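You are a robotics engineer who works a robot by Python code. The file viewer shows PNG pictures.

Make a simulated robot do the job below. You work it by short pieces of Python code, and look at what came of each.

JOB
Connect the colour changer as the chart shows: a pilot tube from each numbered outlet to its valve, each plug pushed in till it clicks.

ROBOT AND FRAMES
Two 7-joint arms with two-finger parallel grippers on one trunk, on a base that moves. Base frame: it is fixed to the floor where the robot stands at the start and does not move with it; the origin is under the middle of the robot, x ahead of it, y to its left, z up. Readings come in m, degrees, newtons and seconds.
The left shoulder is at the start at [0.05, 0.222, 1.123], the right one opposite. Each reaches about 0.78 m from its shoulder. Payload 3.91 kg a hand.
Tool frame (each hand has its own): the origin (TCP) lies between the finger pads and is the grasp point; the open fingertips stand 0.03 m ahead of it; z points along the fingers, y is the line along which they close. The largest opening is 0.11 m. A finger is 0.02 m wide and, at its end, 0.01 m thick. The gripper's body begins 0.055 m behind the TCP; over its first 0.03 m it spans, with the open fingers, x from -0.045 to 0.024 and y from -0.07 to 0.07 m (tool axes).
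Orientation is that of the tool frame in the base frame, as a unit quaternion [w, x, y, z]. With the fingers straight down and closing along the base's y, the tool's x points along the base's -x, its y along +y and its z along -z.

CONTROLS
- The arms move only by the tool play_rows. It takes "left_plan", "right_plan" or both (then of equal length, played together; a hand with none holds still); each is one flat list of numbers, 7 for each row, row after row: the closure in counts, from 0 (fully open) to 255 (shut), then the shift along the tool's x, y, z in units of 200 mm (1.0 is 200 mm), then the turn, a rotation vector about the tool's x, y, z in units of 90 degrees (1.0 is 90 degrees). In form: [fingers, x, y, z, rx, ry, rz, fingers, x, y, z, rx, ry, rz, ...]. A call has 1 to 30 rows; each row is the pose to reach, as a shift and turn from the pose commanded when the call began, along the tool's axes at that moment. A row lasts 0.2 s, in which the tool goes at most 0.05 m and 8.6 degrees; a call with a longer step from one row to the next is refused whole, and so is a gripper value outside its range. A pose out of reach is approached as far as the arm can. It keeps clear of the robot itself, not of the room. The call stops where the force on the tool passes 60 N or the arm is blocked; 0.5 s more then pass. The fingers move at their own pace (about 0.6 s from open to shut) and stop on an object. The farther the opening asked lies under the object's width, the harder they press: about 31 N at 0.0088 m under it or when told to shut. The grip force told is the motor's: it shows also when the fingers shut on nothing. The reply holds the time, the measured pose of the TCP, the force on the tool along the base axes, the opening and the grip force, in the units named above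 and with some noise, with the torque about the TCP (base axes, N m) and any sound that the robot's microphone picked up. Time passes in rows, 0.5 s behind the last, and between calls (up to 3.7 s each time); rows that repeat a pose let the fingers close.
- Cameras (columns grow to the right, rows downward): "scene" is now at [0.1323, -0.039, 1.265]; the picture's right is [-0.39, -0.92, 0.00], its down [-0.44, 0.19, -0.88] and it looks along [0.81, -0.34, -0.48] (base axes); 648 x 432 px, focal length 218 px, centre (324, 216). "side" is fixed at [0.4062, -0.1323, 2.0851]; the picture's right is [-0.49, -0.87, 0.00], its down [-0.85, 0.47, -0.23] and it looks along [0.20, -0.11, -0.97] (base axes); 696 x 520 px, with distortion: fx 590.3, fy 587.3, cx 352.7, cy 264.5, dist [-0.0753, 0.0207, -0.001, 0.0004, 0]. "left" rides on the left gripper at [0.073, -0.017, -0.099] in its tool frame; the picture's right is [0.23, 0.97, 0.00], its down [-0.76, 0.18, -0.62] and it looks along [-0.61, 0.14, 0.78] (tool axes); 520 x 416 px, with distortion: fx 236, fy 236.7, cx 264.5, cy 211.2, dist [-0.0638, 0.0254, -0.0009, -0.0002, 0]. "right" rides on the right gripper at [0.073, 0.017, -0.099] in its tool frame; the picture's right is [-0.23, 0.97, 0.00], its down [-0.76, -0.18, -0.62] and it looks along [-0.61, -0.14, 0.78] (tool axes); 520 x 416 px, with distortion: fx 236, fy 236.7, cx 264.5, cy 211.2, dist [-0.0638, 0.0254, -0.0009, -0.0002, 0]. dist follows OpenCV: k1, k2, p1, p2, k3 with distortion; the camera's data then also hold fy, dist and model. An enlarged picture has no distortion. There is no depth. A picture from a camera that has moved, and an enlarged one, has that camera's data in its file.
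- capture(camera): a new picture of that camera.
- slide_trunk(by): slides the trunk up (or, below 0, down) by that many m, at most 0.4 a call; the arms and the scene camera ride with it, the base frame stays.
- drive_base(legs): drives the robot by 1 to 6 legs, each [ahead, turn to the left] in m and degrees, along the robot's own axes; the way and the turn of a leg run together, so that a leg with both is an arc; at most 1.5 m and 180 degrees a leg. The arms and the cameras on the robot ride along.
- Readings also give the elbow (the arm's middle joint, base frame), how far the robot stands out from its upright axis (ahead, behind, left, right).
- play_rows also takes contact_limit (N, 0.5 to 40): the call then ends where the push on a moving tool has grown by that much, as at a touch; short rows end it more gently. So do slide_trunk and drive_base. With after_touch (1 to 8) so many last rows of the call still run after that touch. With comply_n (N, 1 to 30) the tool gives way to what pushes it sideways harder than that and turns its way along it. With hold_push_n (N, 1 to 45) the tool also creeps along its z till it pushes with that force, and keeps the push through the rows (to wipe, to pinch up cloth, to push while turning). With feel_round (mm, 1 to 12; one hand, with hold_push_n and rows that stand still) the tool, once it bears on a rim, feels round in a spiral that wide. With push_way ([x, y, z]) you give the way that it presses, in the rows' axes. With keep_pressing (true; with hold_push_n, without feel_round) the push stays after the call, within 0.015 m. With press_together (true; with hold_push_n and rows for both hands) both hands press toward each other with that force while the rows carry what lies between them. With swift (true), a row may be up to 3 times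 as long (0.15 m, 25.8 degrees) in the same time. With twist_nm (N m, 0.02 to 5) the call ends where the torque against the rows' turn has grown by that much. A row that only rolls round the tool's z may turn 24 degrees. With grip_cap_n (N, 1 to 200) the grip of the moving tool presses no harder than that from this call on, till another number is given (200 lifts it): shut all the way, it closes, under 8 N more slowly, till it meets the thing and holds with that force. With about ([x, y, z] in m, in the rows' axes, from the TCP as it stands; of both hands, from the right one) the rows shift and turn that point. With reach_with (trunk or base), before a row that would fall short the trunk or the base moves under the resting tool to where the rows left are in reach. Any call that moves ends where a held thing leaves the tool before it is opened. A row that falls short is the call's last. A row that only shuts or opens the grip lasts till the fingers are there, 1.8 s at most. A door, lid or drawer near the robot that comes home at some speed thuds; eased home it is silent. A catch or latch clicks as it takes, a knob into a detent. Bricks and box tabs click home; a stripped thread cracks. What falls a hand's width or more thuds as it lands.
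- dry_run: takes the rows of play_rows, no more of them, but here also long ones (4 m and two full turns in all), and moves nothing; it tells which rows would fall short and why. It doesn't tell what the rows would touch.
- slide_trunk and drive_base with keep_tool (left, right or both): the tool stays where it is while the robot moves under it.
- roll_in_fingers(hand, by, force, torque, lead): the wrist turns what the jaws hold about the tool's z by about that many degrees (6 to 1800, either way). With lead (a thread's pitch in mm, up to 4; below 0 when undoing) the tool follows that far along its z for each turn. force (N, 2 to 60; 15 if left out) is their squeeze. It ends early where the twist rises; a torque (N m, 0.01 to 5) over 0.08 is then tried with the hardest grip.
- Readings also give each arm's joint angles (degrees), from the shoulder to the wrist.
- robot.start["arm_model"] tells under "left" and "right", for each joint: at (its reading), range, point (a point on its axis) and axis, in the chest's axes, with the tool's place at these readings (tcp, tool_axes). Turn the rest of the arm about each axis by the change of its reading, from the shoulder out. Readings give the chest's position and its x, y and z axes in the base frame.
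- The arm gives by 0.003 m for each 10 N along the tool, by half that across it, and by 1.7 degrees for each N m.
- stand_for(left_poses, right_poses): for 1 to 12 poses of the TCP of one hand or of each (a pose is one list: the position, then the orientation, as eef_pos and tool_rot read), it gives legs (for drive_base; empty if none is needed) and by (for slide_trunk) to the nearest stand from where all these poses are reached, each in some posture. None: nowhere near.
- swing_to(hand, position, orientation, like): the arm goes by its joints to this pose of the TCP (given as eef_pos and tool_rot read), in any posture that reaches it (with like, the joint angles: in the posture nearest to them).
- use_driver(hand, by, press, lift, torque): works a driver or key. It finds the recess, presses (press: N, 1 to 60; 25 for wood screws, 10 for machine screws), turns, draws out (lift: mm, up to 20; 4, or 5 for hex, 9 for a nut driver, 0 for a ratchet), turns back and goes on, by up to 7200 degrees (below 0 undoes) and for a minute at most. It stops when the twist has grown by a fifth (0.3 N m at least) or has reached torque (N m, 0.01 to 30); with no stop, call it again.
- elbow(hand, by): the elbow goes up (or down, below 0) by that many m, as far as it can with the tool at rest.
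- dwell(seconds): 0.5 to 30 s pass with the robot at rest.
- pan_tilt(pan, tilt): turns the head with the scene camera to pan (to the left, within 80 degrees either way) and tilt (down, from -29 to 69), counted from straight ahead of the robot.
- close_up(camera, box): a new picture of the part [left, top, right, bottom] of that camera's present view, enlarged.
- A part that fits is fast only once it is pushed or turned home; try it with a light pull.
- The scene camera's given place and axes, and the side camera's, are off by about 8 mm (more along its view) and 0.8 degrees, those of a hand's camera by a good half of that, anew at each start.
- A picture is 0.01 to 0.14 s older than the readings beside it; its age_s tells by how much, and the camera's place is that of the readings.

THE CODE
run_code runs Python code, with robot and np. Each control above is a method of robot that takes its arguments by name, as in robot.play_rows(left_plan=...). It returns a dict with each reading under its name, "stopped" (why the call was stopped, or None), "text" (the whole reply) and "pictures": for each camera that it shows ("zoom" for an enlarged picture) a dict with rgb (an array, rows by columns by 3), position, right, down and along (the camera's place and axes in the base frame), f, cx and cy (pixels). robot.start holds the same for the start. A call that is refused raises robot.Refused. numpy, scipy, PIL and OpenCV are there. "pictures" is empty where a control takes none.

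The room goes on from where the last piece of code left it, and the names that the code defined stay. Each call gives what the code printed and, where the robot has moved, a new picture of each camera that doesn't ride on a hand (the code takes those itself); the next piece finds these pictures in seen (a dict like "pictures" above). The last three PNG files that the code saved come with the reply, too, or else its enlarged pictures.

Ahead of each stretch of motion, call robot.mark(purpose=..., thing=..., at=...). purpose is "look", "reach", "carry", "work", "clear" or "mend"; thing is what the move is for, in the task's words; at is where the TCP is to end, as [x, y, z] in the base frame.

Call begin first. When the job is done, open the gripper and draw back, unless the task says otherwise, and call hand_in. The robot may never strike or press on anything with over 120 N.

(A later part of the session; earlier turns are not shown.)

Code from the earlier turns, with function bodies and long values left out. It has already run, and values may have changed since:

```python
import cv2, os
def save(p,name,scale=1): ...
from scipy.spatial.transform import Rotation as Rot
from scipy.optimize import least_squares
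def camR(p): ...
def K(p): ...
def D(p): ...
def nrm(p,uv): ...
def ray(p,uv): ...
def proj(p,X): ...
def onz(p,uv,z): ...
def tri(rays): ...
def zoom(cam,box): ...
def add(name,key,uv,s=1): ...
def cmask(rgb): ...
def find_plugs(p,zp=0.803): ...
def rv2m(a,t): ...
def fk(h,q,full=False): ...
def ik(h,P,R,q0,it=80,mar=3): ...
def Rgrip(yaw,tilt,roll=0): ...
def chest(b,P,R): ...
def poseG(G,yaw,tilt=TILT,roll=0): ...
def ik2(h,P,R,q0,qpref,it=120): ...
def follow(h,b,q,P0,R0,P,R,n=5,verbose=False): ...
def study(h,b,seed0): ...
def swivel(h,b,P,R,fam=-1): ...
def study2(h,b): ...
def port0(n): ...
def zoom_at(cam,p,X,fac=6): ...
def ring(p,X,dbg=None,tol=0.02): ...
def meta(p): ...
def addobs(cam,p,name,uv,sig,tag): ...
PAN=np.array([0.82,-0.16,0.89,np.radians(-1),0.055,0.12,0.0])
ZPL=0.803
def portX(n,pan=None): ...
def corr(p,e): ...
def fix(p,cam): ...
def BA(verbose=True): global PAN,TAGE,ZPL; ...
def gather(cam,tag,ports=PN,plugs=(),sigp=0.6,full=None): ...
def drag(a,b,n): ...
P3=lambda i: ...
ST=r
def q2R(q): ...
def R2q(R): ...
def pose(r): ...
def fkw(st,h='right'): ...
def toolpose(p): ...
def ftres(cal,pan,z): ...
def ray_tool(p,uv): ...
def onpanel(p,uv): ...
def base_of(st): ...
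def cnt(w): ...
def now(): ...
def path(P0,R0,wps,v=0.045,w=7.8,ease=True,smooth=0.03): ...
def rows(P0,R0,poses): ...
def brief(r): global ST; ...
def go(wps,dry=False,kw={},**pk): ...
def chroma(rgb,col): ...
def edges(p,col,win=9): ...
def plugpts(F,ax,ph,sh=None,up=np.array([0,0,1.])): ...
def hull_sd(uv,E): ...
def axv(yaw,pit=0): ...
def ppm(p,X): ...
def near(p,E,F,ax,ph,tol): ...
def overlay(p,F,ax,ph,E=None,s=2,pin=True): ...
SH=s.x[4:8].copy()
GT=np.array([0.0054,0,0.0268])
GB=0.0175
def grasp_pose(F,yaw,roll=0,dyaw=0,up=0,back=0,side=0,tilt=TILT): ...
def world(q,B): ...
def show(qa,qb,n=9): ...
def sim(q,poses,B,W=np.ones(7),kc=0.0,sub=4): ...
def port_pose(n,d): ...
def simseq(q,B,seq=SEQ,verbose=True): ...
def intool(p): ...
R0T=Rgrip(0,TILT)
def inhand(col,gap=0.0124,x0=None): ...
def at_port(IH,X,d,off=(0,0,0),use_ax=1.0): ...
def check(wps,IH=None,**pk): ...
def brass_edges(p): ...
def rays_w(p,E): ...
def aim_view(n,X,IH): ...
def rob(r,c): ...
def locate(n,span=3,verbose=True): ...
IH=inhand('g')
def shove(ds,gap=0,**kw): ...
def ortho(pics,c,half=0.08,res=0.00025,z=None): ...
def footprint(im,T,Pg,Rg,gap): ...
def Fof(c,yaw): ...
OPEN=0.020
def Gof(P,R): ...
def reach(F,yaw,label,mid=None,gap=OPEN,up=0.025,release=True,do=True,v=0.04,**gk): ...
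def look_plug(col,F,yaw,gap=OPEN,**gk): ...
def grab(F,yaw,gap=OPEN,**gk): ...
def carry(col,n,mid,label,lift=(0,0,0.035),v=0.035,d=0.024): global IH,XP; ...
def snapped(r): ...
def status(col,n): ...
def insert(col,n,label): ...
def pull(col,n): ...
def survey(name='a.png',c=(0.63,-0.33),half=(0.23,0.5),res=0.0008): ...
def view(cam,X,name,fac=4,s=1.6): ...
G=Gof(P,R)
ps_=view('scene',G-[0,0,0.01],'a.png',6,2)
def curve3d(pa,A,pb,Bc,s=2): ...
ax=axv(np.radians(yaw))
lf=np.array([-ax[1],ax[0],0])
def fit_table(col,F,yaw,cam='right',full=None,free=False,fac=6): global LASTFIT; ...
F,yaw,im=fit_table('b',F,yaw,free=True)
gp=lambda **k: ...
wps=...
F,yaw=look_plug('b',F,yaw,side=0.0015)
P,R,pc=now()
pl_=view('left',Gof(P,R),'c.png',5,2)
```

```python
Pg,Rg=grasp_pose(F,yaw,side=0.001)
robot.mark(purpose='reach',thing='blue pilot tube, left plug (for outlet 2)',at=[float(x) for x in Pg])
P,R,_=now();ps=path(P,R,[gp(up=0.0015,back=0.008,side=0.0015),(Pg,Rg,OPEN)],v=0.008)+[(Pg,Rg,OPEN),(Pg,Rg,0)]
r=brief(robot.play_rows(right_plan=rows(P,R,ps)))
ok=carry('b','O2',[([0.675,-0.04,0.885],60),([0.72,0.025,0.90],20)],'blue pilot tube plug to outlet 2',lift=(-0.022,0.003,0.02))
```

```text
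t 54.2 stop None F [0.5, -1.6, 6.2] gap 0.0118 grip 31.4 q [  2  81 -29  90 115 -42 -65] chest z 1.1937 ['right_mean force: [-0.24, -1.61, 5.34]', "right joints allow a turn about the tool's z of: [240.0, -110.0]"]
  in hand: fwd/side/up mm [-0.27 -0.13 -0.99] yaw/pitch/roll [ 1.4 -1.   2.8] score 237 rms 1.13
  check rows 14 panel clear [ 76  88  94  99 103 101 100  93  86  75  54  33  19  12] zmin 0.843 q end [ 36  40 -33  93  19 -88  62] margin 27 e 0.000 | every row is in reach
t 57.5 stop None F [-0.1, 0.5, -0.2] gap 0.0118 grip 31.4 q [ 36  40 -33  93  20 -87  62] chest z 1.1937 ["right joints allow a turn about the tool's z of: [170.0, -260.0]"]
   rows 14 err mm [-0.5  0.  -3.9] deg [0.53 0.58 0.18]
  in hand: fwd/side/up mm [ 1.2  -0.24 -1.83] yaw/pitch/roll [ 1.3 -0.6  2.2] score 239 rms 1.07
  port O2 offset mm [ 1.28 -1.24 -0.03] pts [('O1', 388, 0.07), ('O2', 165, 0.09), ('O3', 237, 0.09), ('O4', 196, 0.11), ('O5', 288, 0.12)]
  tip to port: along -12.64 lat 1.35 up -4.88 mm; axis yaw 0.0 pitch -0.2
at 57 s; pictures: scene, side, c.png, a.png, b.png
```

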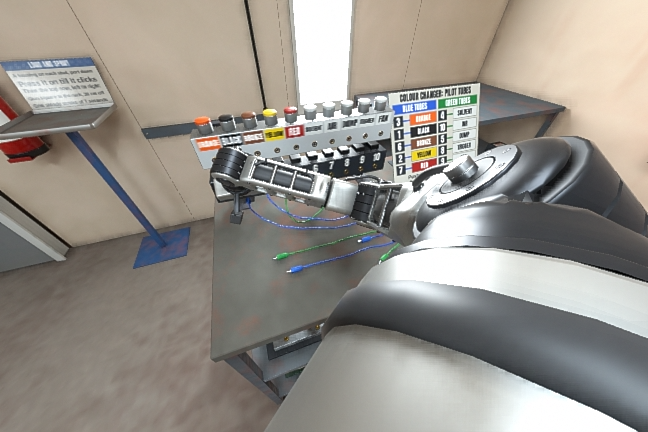

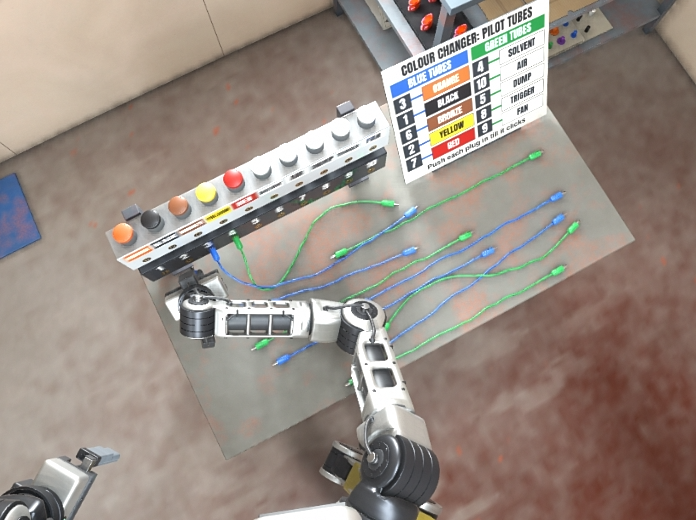

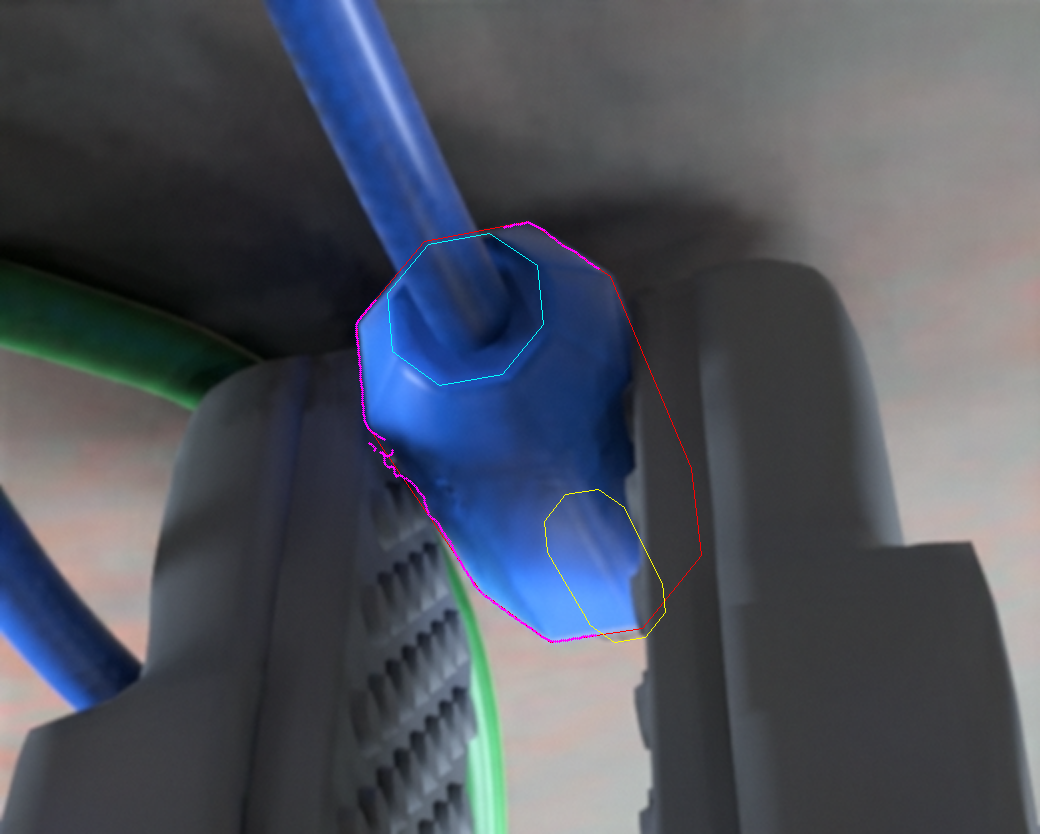

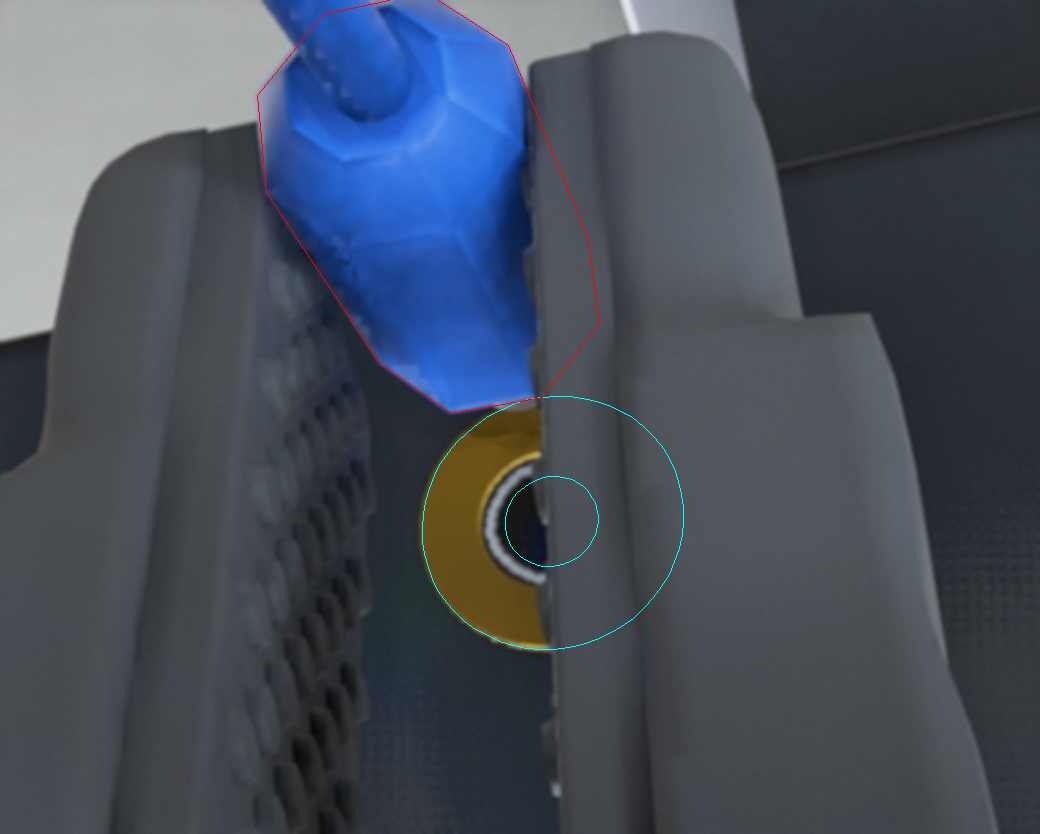

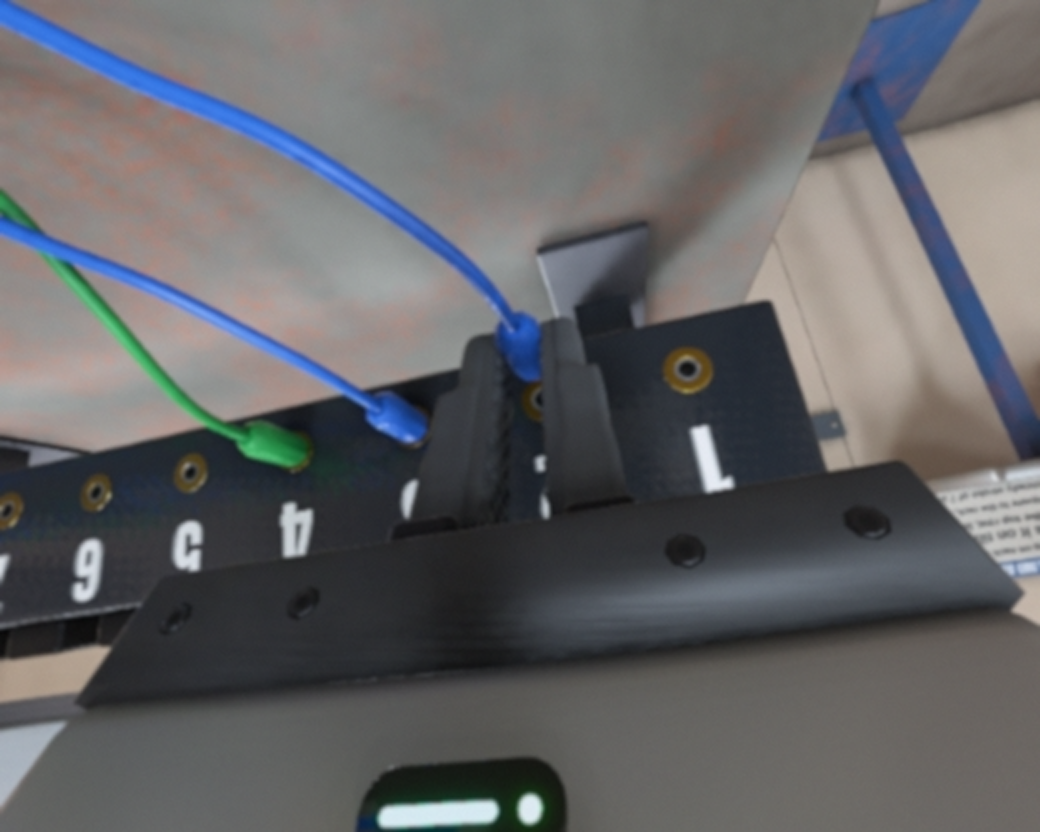

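```python
def pull(col,n):
    f=-np.array(ST['right_wrist_force'])@axv(PAN[3]);d=(f+4.5)/2000
    r=shove([-d*0.5,-d,-d,-d]);save(status(col,n),'a.png');return r
r=insert('b','O2','blue pilot tube plug into outlet 2')
if snapped(r): r=pull('b','O2')
fd=survey('b.png');p=view('scene',[0.66,-0.15,ZPL],'c.png',3)
```

```text
t 59.8 stop None F [-14.5, -1.1, 3.0] gap 0.0117 grip 31.1 q [ 40  39 -33  86  21 -86  58] chest z 1.1933 ["right joints allow a turn about the tool's z of: [170.0, -260.0]", 'heard: snap']
  in hand: fwd/side/up mm [ 0.69 -0.2  -1.74] yaw/pitch/roll [ 0.9 -1.1  1.8] score 245 rms 0.79
  tip to port: along 11.84 lat 0.18 up -0.09 mm; axis yaw -0.4 pitch -1.4
t 60.7 stop None F [6.3, 1.3, -0.3] gap 0.0117 grip 30.8 q [ 39  39 -33  88  19 -85  59] chest z 1.1936 ['right_mean force: [5.6, 0.65, 0.13]', "right joints allow a turn about the tool's z of: [170.0, -260.0]"]
  in hand: fwd/side/up mm [ 0.98 -0.24 -1.9 ] yaw/pitch/roll [ 1.  -0.7  1.8] score 241 rms 0.92
  tip to port: along 12.04 lat 0.15 up 0.10 mm; axis yaw -0.2 pitch 0.4
   g [ 0.75  -0.407] yaw -126 area 411
   b [ 0.706 -0.44 ] yaw -80 area 441
   g [ 0.699 -0.26 ] yaw 87 area 399
   g [ 0.687 -0.762] yaw -89 area 432
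   b [ 0.63  -0.384] yaw -98 area 409
   g [ 0.605 -0.016] yaw 89 area 447
   g [ 0.599 -0.519] yaw -90 area 432
   b [ 0.578 -0.75 ] yaw -89 area 426
   b [ 0.554 -0.041] yaw 88 area 420
   b [ 0.543 -0.543] yaw -91 area 426
   b [ 0.531 -0.723] yaw -83 area 425
   g [ 0.508 -0.263] yaw 120 area 377
   g [ 0.498 -0.742] yaw -74 area 449
   g [ 0.432 -0.656] yaw -90 area 467
at 61 s; pictures: scene, side, a.png, b.png, c.png
```

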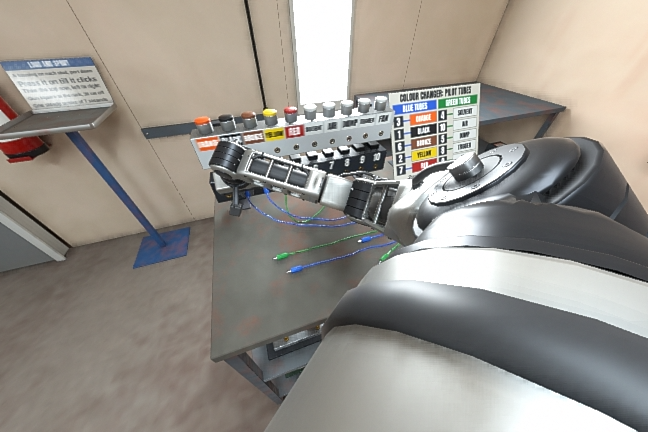

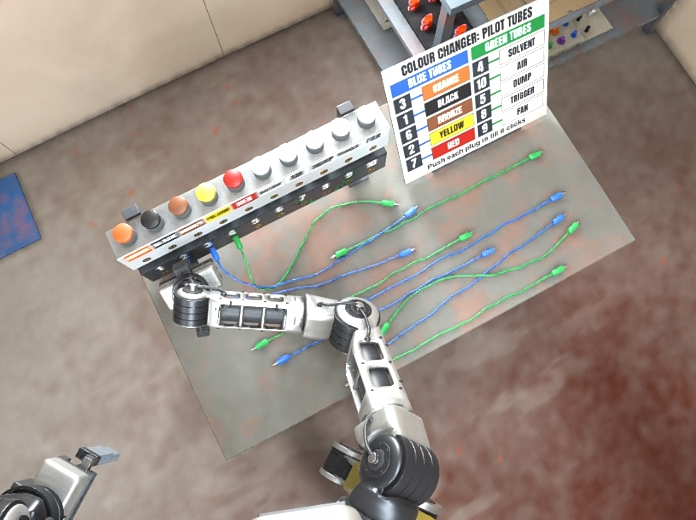

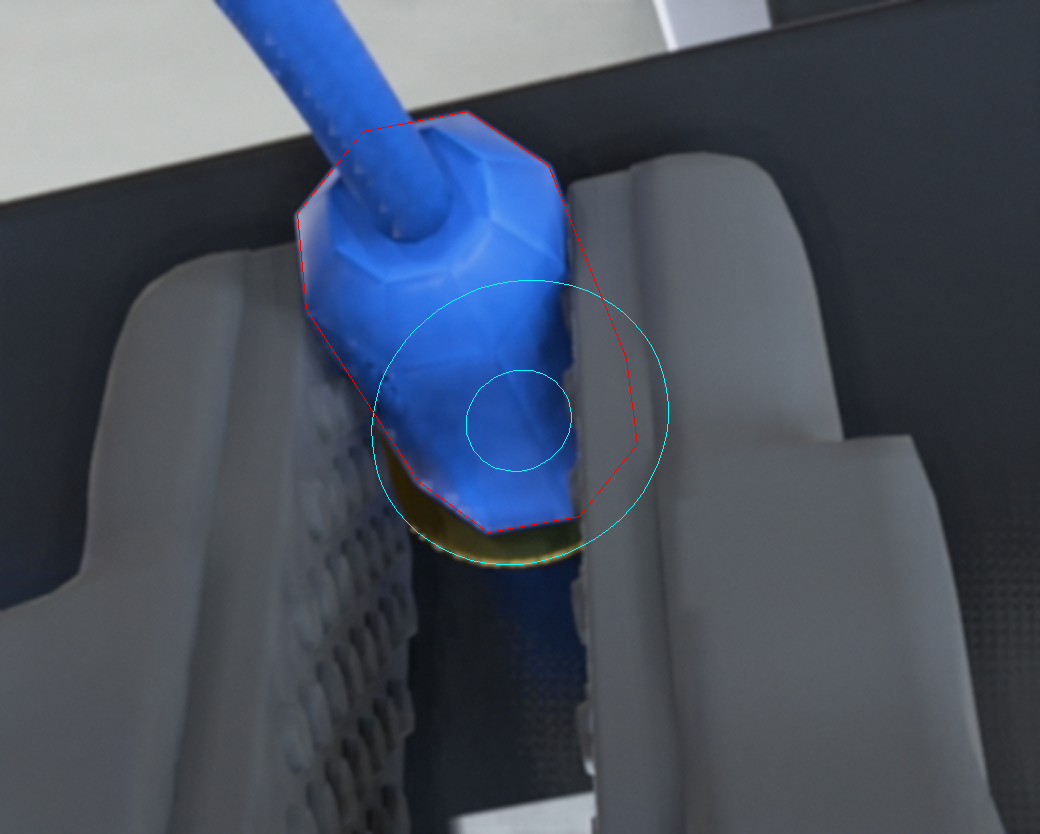

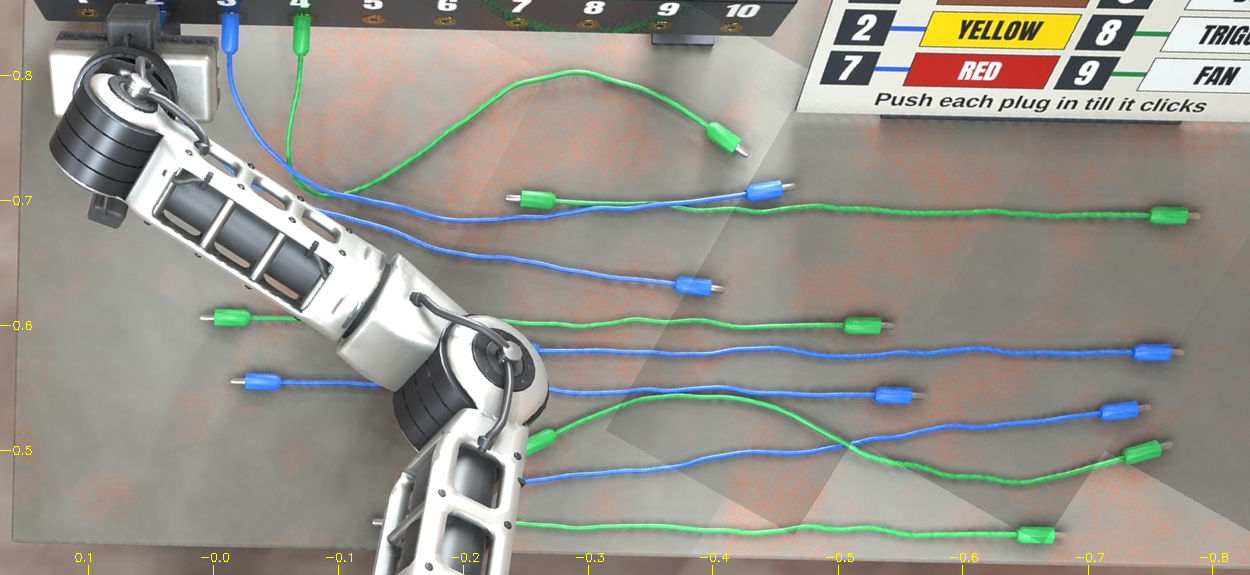

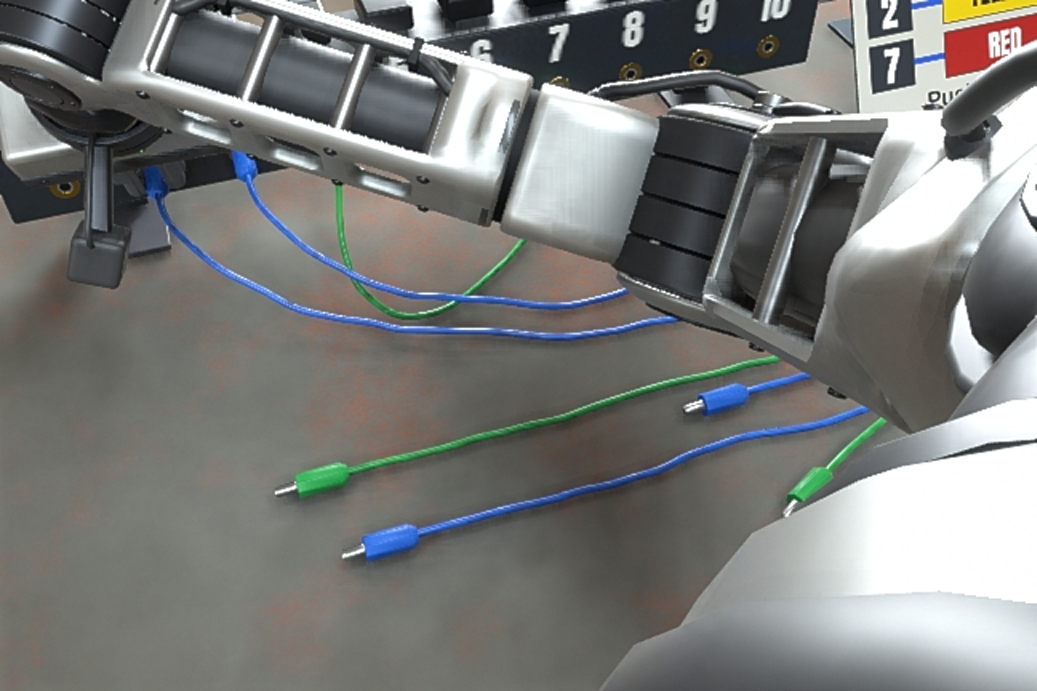

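```python
F,yaw,im=fit_table('b',Fof(P3(12),88),88,cam='left',free=True)
r=reach(F,yaw,'blue pilot tube, left plug (for outlet 1)',mid=[([0.64,0.0,0.915],48)])
if r: F,yaw=look_plug('b',F,yaw)
```

```text
Traceback (most recent call last):
  File "code58", line 15, in fit_table
    p=fix(zoom_at(cam,fix(full,cam),F-0.012*axv(np.radians(yaw)),fac),cam);E0=edges(p,col);k=ppm(p,F)
  File "code16", line 13, in fix
    o,R=corr(p,CAL[cam]);q=dict(p);q.update(position=o,right=R[:,0],down=R[:,1],along=R[:,2]);return q
        ~~~~^^^^^^^^^^^^
  File "code16", line 11, in corr
    R=camR(p);return np.array(p['position'])+R@e[:3],R@Rot.from_rotvec(e[3:]).as_matrix()
  File "code4", line 6, in camR
    M=np.array([p['right'],p['down'],p['along']],float).T
                ~^^^^^^^^^
TypeError: 'NoneType' object is not subscriptable
at 61 s; pictures: none, as the robot has not moved
```

```python
F,yaw,im=fit_table('b',Fof(P3(12),88),88,cam='scene',free=True)
r=reach(F,yaw,'blue pilot tube, left plug (for outlet 1)',mid=[([0.64,0.0,0.915],48)])
if r: F,yaw=look_plug('b',F,yaw)
```

```text
fit scene F [ 0.5542 -0.027   0.825 ] yaw 89.4 pitch 0.1 roll -3.9 n 168 rms 0.38
  check rows 15 panel clear [ 11  28  47  65  83 101 121 141 153 162 172 183 194 203 206] zmin 0.845 q end [-12  97 -30 124  97 -20 -38] margin 16 e 0.000 | every row is in reach
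t 62.1 stop None F [0.6, 0.7, -0.3] gap 0.0201 grip 0.1 q [ 39  39 -33  88  19 -85  59] chest z 1.1925 ['right_mean force: [0.35, 0.09, -0.13]', "right joints allow a turn about the tool's z of: [170.0, -260.0]"]
t 65.5 stop None F [-0.3, 0.5, 0.5] gap 0.0201 grip 0.1 q [-16  99 -27 124  98 -18 -38] chest z 1.1923 ["right joints allow a turn about the tool's z of: [260.0, -130.0]"]
   err mm [-4.   1.5  3.5] [ 0.31  0.41 -0.28]
  fit right F [ 0.553  -0.0268  0.8249] yaw 88.9 pitch 0.3 roll -0.5 n 514 rms 0.47
at 66 s; pictures: scene, side, a.png, b.png
```

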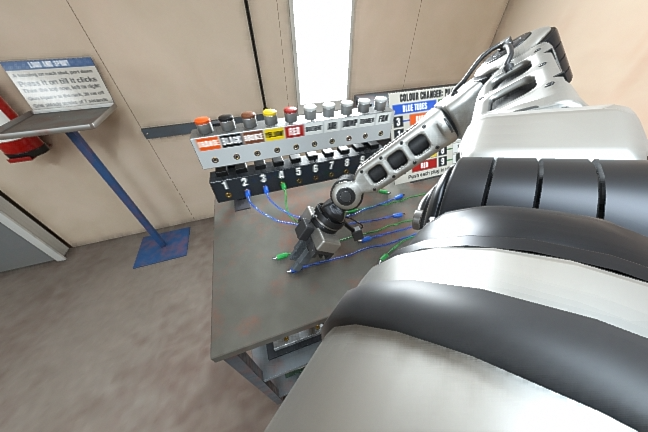

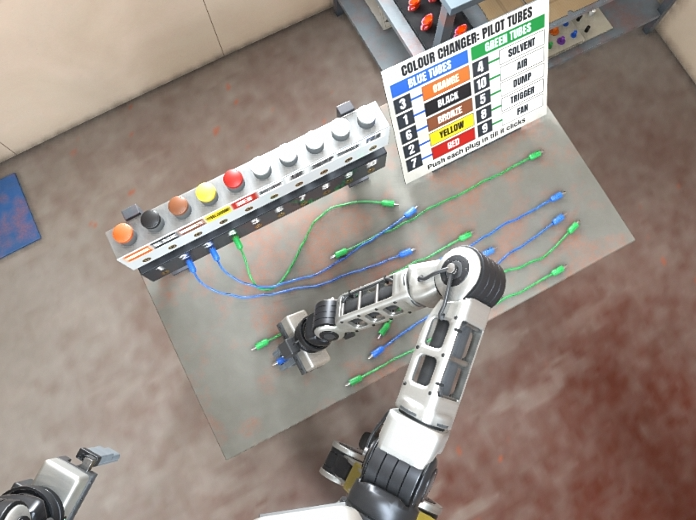

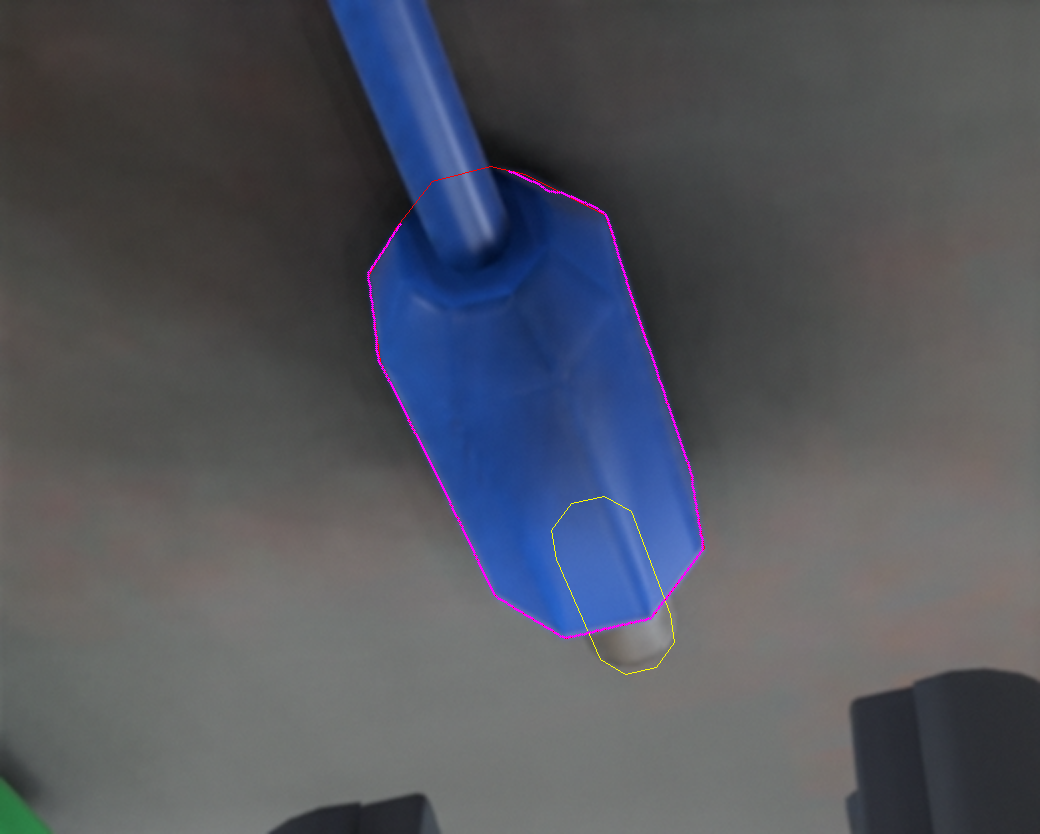

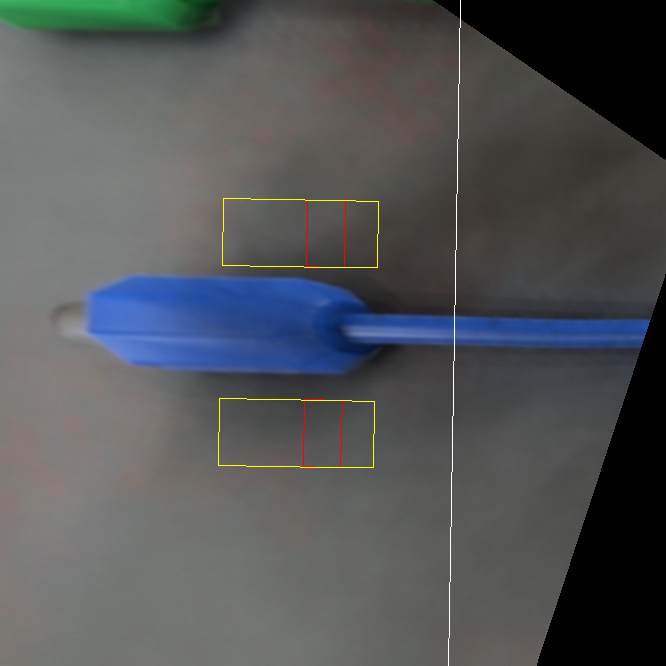

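```python
r=grab(F,yaw)
ok=carry('b','O1',[([0.60,0.04,0.89],55),([0.72,0.085,0.897],15)],'blue pilot tube plug to outlet 1',lift=(0,0.012,0.03))
```

```text
t 67.5 stop None F [0.8, 0.6, -0.3] gap 0.0115 grip 31.1 q [-18  91 -25 121  90 -22 -36] chest z 1.1922 ['right_mean force: [-0.01, -0.22, 0.66]', "right joints allow a turn about the tool's z of: [270.0, -130.0]"]
  in hand: fwd/side/up mm [ 8.24 -1.83 -3.29] yaw/pitch/roll [ -2.4   3.8 -17.9] score 171 rms 1.72
  check rows 15 panel clear [208 208 202 196 191 187 178 164 139 115  91  68  40  21  12] zmin 0.847 q end [ 41  29 -31  86  17 -92  54] margin 14 e 0.000 | every row is in reach
t 71.0 stop None F [1.1, -0.2, -0.6] gap 0.0116 grip 30.6 q [ 40  28 -28  86  16 -92  52] chest z 1.1945 ["right joints allow a turn about the tool's z of: [160.0, -250.0]"]
   rows 15 err mm [ 2.1 -0.3 -0.5] deg [ 0.24  0.25 -0.12]
  in hand: fwd/side/up mm [ 1.88 -0.29 -0.12] yaw/pitch/roll [1.  2.1 0.2] score 225 rms 0.94
  port O1 offset mm [ 3.06 -1.43 -0.53] pts [('O1', 161, 0.1), ('O2', 227, 0.09), ('O3', 172, 0.19), ('O4', 106, 0.21)]
  tip to port: along -19.35 lat 4.19 up 2.62 mm; axis yaw 3.3 pitch -1.9
at 71 s; pictures: scene, side, c.png, a.png, b.png
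```

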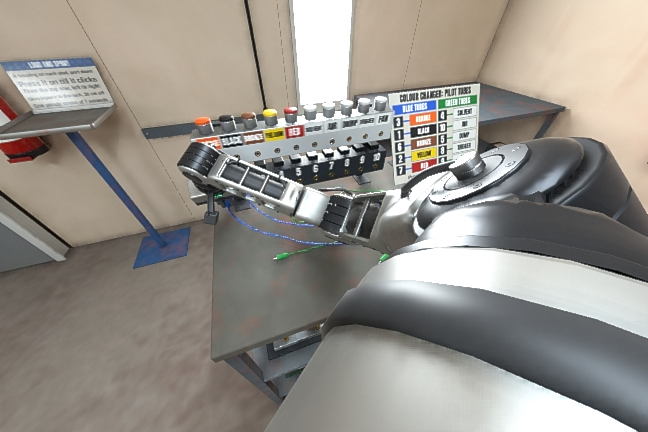

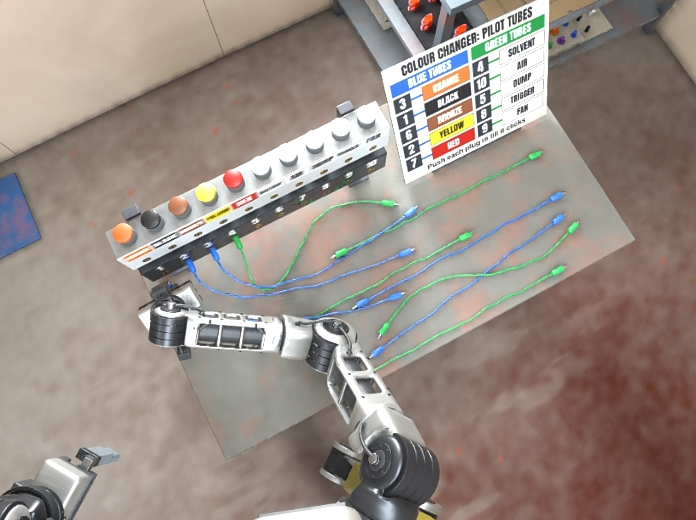

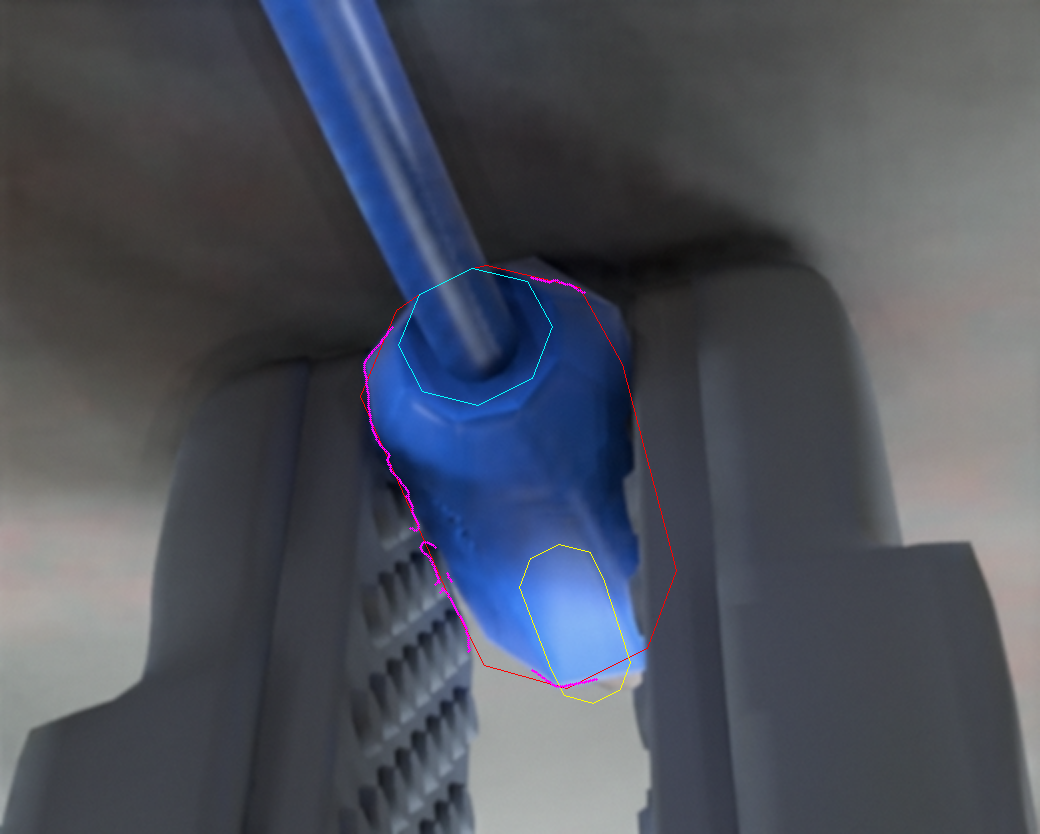

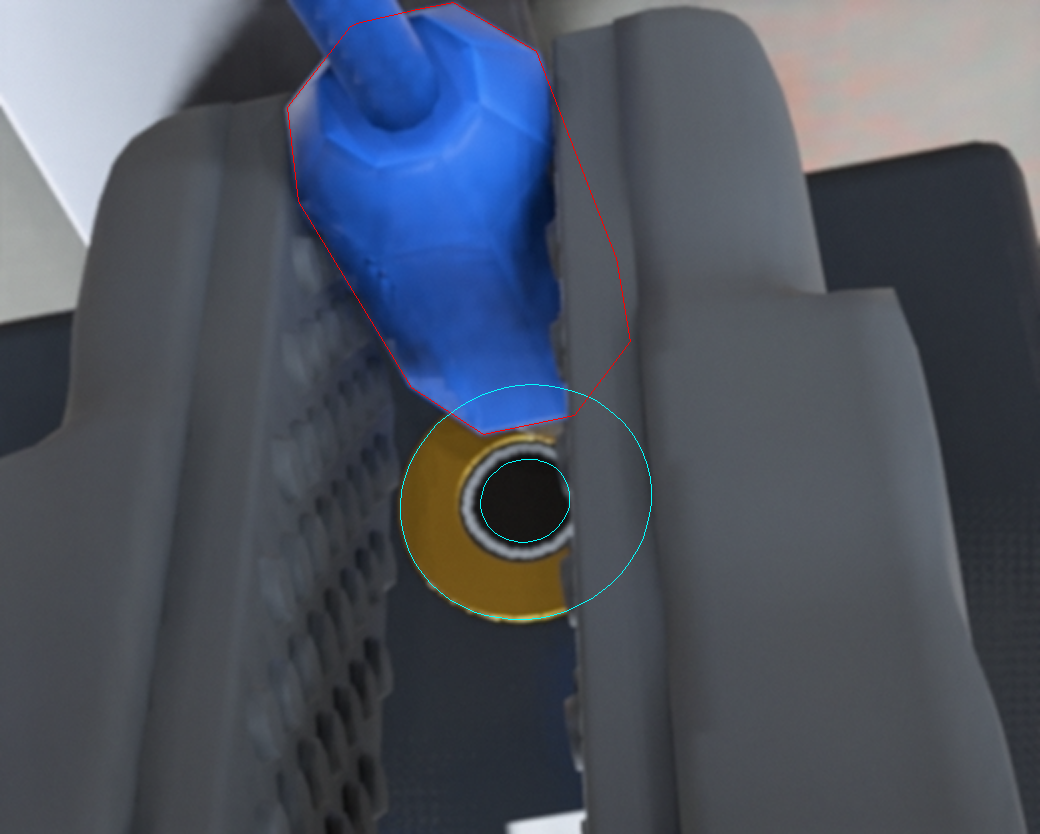

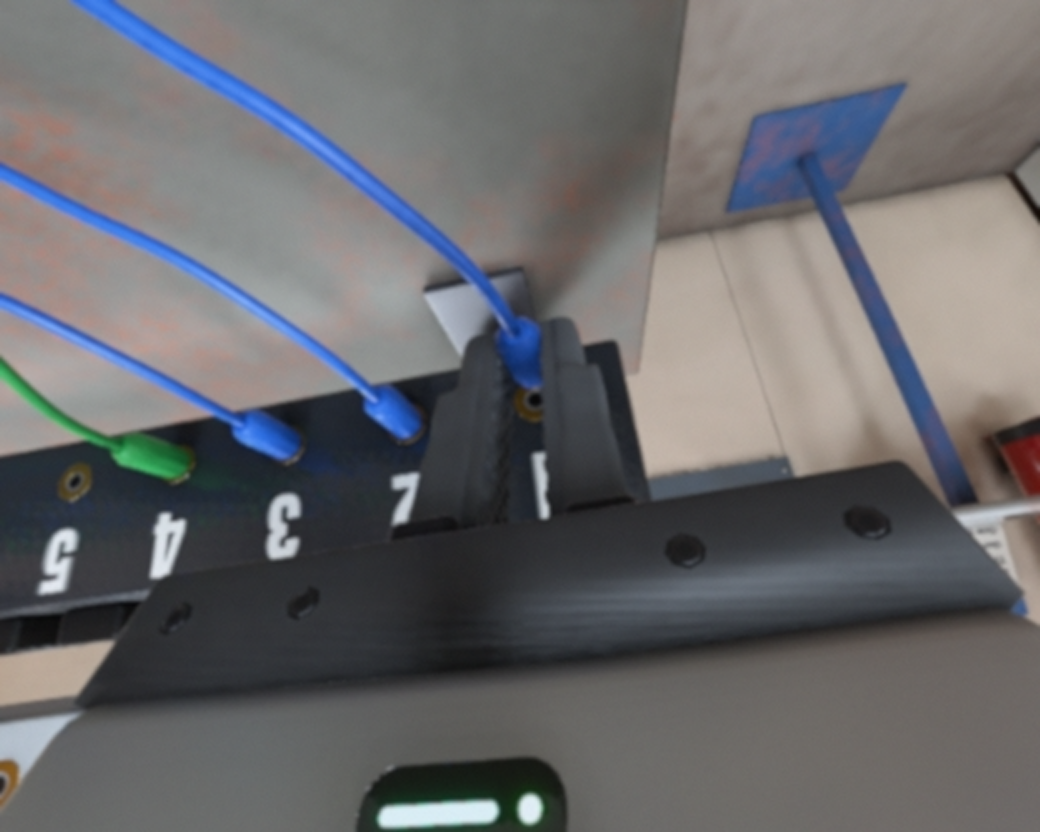

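```python
def inhand(col,gap=0.0124,x0=None):
    P,R,pc=now();p=intool(zoom_at('right',intool(pc),GT));E0=edges(p,col)
    fg=np.array([(x,y,z) for x in(-.01,.01) for y in(gap/2-0.0012,0.02) for z in(-.04,.0305)])
    E0=E0[hull_sd(proj(p,fg),E0)>6]
    def g(x):
        Rp_=R0T.T@Rot.from_euler('zy',[x[3],-x[4]]).as_matrix()
        return GT+R0T.T@x[:3]+Rp_[:,0]*GB,Rp_[:,0],x[5]
    up=R0T.T@[0,0,1.];pts=lambda x:plugpts(*g(x),up=up)
    xm=np.r_[0.0008,-0.0002,-0.001,np.radians([0.9,0.5,2])]
    w=1/np.array([0.003,0.0003,0.002,np.radians(1.2),np.radians(3),np.radians(3)])*3
    best=None
    for xs in [xm+np.r_[0,0,dz,0,0,0] for dz in(0,-.0015,.0015,-.003)]+([] if x0 is None else [x0]):
        x=xs.copy()
        for tol in (0.0015,0.001,0.0006,0.0004):
            k=ppm(p,GT);d=hull_sd(proj(p,pts(x)),E0)/k;F,ax,_=g(x)
            t=proj(p,[F-ax*(SH[1]+SH[2]),F-ax*0.05]);v=t[1]-t[0];s=np.clip((E0-t[0])@v/(v@v),0,1);dt=np.linalg.norm(E0-t[0]-s[:,None]*v,axis=1)/k
            E=E0[(np.abs(d)<tol)&(dt>0.0036)];c=max(1.0,tol*k/5)
            def f(x):
                r=hull_sd(proj(p,pts(x)),E);return np.r_[np.sign(r)*c*np.sqrt(np.log1p((r/c)**2)),(x-xm)*w]
            x=least_squares(f,x,x_scale=[1e-3]*3+[.03]*3).x
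        d=hull_sd(proj(p,pts(x)),E0);sc=np.exp(-d**2/2/1.2**2).sum()
        if best is None or sc>best[0]: best=(sc,x,E,np.sqrt(np.mean(hull_sd(proj(p,pts(x)),E)**2)) if len(E) else 99)
    sc,x,E,rms=best;F,ax,ph=g(x)
    im=cv2.resize(p['rgb'],None,fx=2,fy=2,interpolation=cv2.INTER_CUBIC);T=lambda u:np.round((u+0.5)*2-0.5).astype(np.int32)
    cv2.polylines(im,[cv2.convexHull(T(proj(p,pts(x))))],True,(255,0,0),1)
    cv2.polylines(im,[T(proj(p,pts(x)[16:]))],True,(0,255,255),1)
    for e in T(E): cv2.circle(im,tuple(int(v) for v in e),1,(255,0,255),-1)
    print('  in hand: fwd/side/up mm',(x[:3]*1000).round(2),'yaw/pitch/roll',np.degrees(x[3:]).round(1),'score %.0f rms %.2f'%(sc,rms))
    return dict(F=F,ax=ax,x=x,im=im,score=sc,p=p)
def insert(col,n,label):
    P,R,_=now();NAX=axv(PAN[3]);LAT=np.array([-NAX[1],NAX[0],0]);off=LAT*0.0002+[0,0,0.0003]
    Pt,Rt=at_port(IH,XP,0.0,off);d0=(XP-(P+R@IH['F']))@NAX
    robot.mark(purpose='work',thing=label,at=[float(x) for x in Pt])
    ds=([(d0+0.019)/2] if d0>0.026 else [])+[0.019,0.0155,0.0125,0.0095,0.006,0.0025,-0.0005,-0.003,-0.0055,-0.007]
    r=brief(robot.play_rows(right_plan=rows(P,R,[(at_port(IH,XP,d,off)[0],Rt,0) for d in ds]),contact_limit=17))
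    save(status(col,n),'a.png');return r
IH=inhand('b');XP=locate('O1');im=aim_view('O1',XP,IH)
r=insert('b','O1','blue pilot tube plug into outlet 1')
if snapped(r): r=pull('b','O1')
fd=survey('b.png');p=view('side',[0.57,-0.3,ZPL],'c.png',5)
```

```text
in hand: fwd/side/up mm [ 1.77 -0.26 -0.06] yaw/pitch/roll [1.  2.  0.5] score 225 rms 0.92
  port O1 offset mm [ 3.08 -1.44 -0.54] pts [('O1', 161, 0.1), ('O2', 227, 0.08), ('O3', 178, 0.19), ('O4', 116, 0.22)]
  tip to port: along -19.48 lat 4.21 up 2.64 mm; axis yaw 3.3 pitch -2.0
t 74.1 stop stopped in row 11 (right hand): the force on the tool changed by as much as was asked; the commanded pose now lies on the row's line, as far along as the tool got F [-4.7, -1.2, 2.4] gap 0.0115 grip 30.7 q [ 44  26 -29  77  13 -88  52] chest z 1.1945 ["right joints allow a turn about the tool's z of: [160.0, -250.0]", 'heard: snap', "stopped in row 11 (right hand): the force on the tool changed by as much as was asked; the commanded pose now lies on the row's line, as far along as the tool got"]
  in hand: fwd/side/up mm [ 2.07 -0.31 -0.28] yaw/pitch/roll [0.9 2.  1. ] score 226 rms 1.10
  tip to port: along 12.49 lat 0.08 up -0.33 mm; axis yaw 0.1 pitch -0.5
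t 74.9 stop None F [5.5, 3.0, -1.8] gap 0.0115 grip 31.1 q [ 43  26 -28  78  12 -88  53] chest z 1.1927 ['right_mean force: [5.91, 3.08, -0.8]', "right joints allow a turn about the tool's z of: [160.0, -260.0]"]
  in hand: fwd/side/up mm [ 2.17 -0.29 -0.32] yaw/pitch/roll [0.9 2.2 0.8] score 217 rms 1.16
  tip to port: along 12.49 lat 0.07 up -0.02 mm; axis yaw 0.1 pitch 0.5
   g [ 0.75  -0.407] yaw -126 area 411
   b [ 0.706 -0.44 ] yaw -81 area 440
   g [ 0.699 -0.26 ] yaw 87 area 399
   g [ 0.687 -0.762] yaw -89 area 431
   b [ 0.63  -0.384] yaw -98 area 409
   g [ 0.599 -0.519] yaw -90 area 431
   b [ 0.578 -0.75 ] yaw -89 area 426
   b [ 0.558 -0.301] yaw -100 area 423
   b [ 0.531 -0.723] yaw -83 area 424
   g [ 0.507 -0.261] yaw 115 area 425
   g [ 0.498 -0.742] yaw -74 area 451
   b [ 0.472 -0.224] yaw 97 area 412
   g [ 0.432 -0.656] yaw -90 area 467
at 75 s; pictures: scene, side, a.png, b.png, c.png
```

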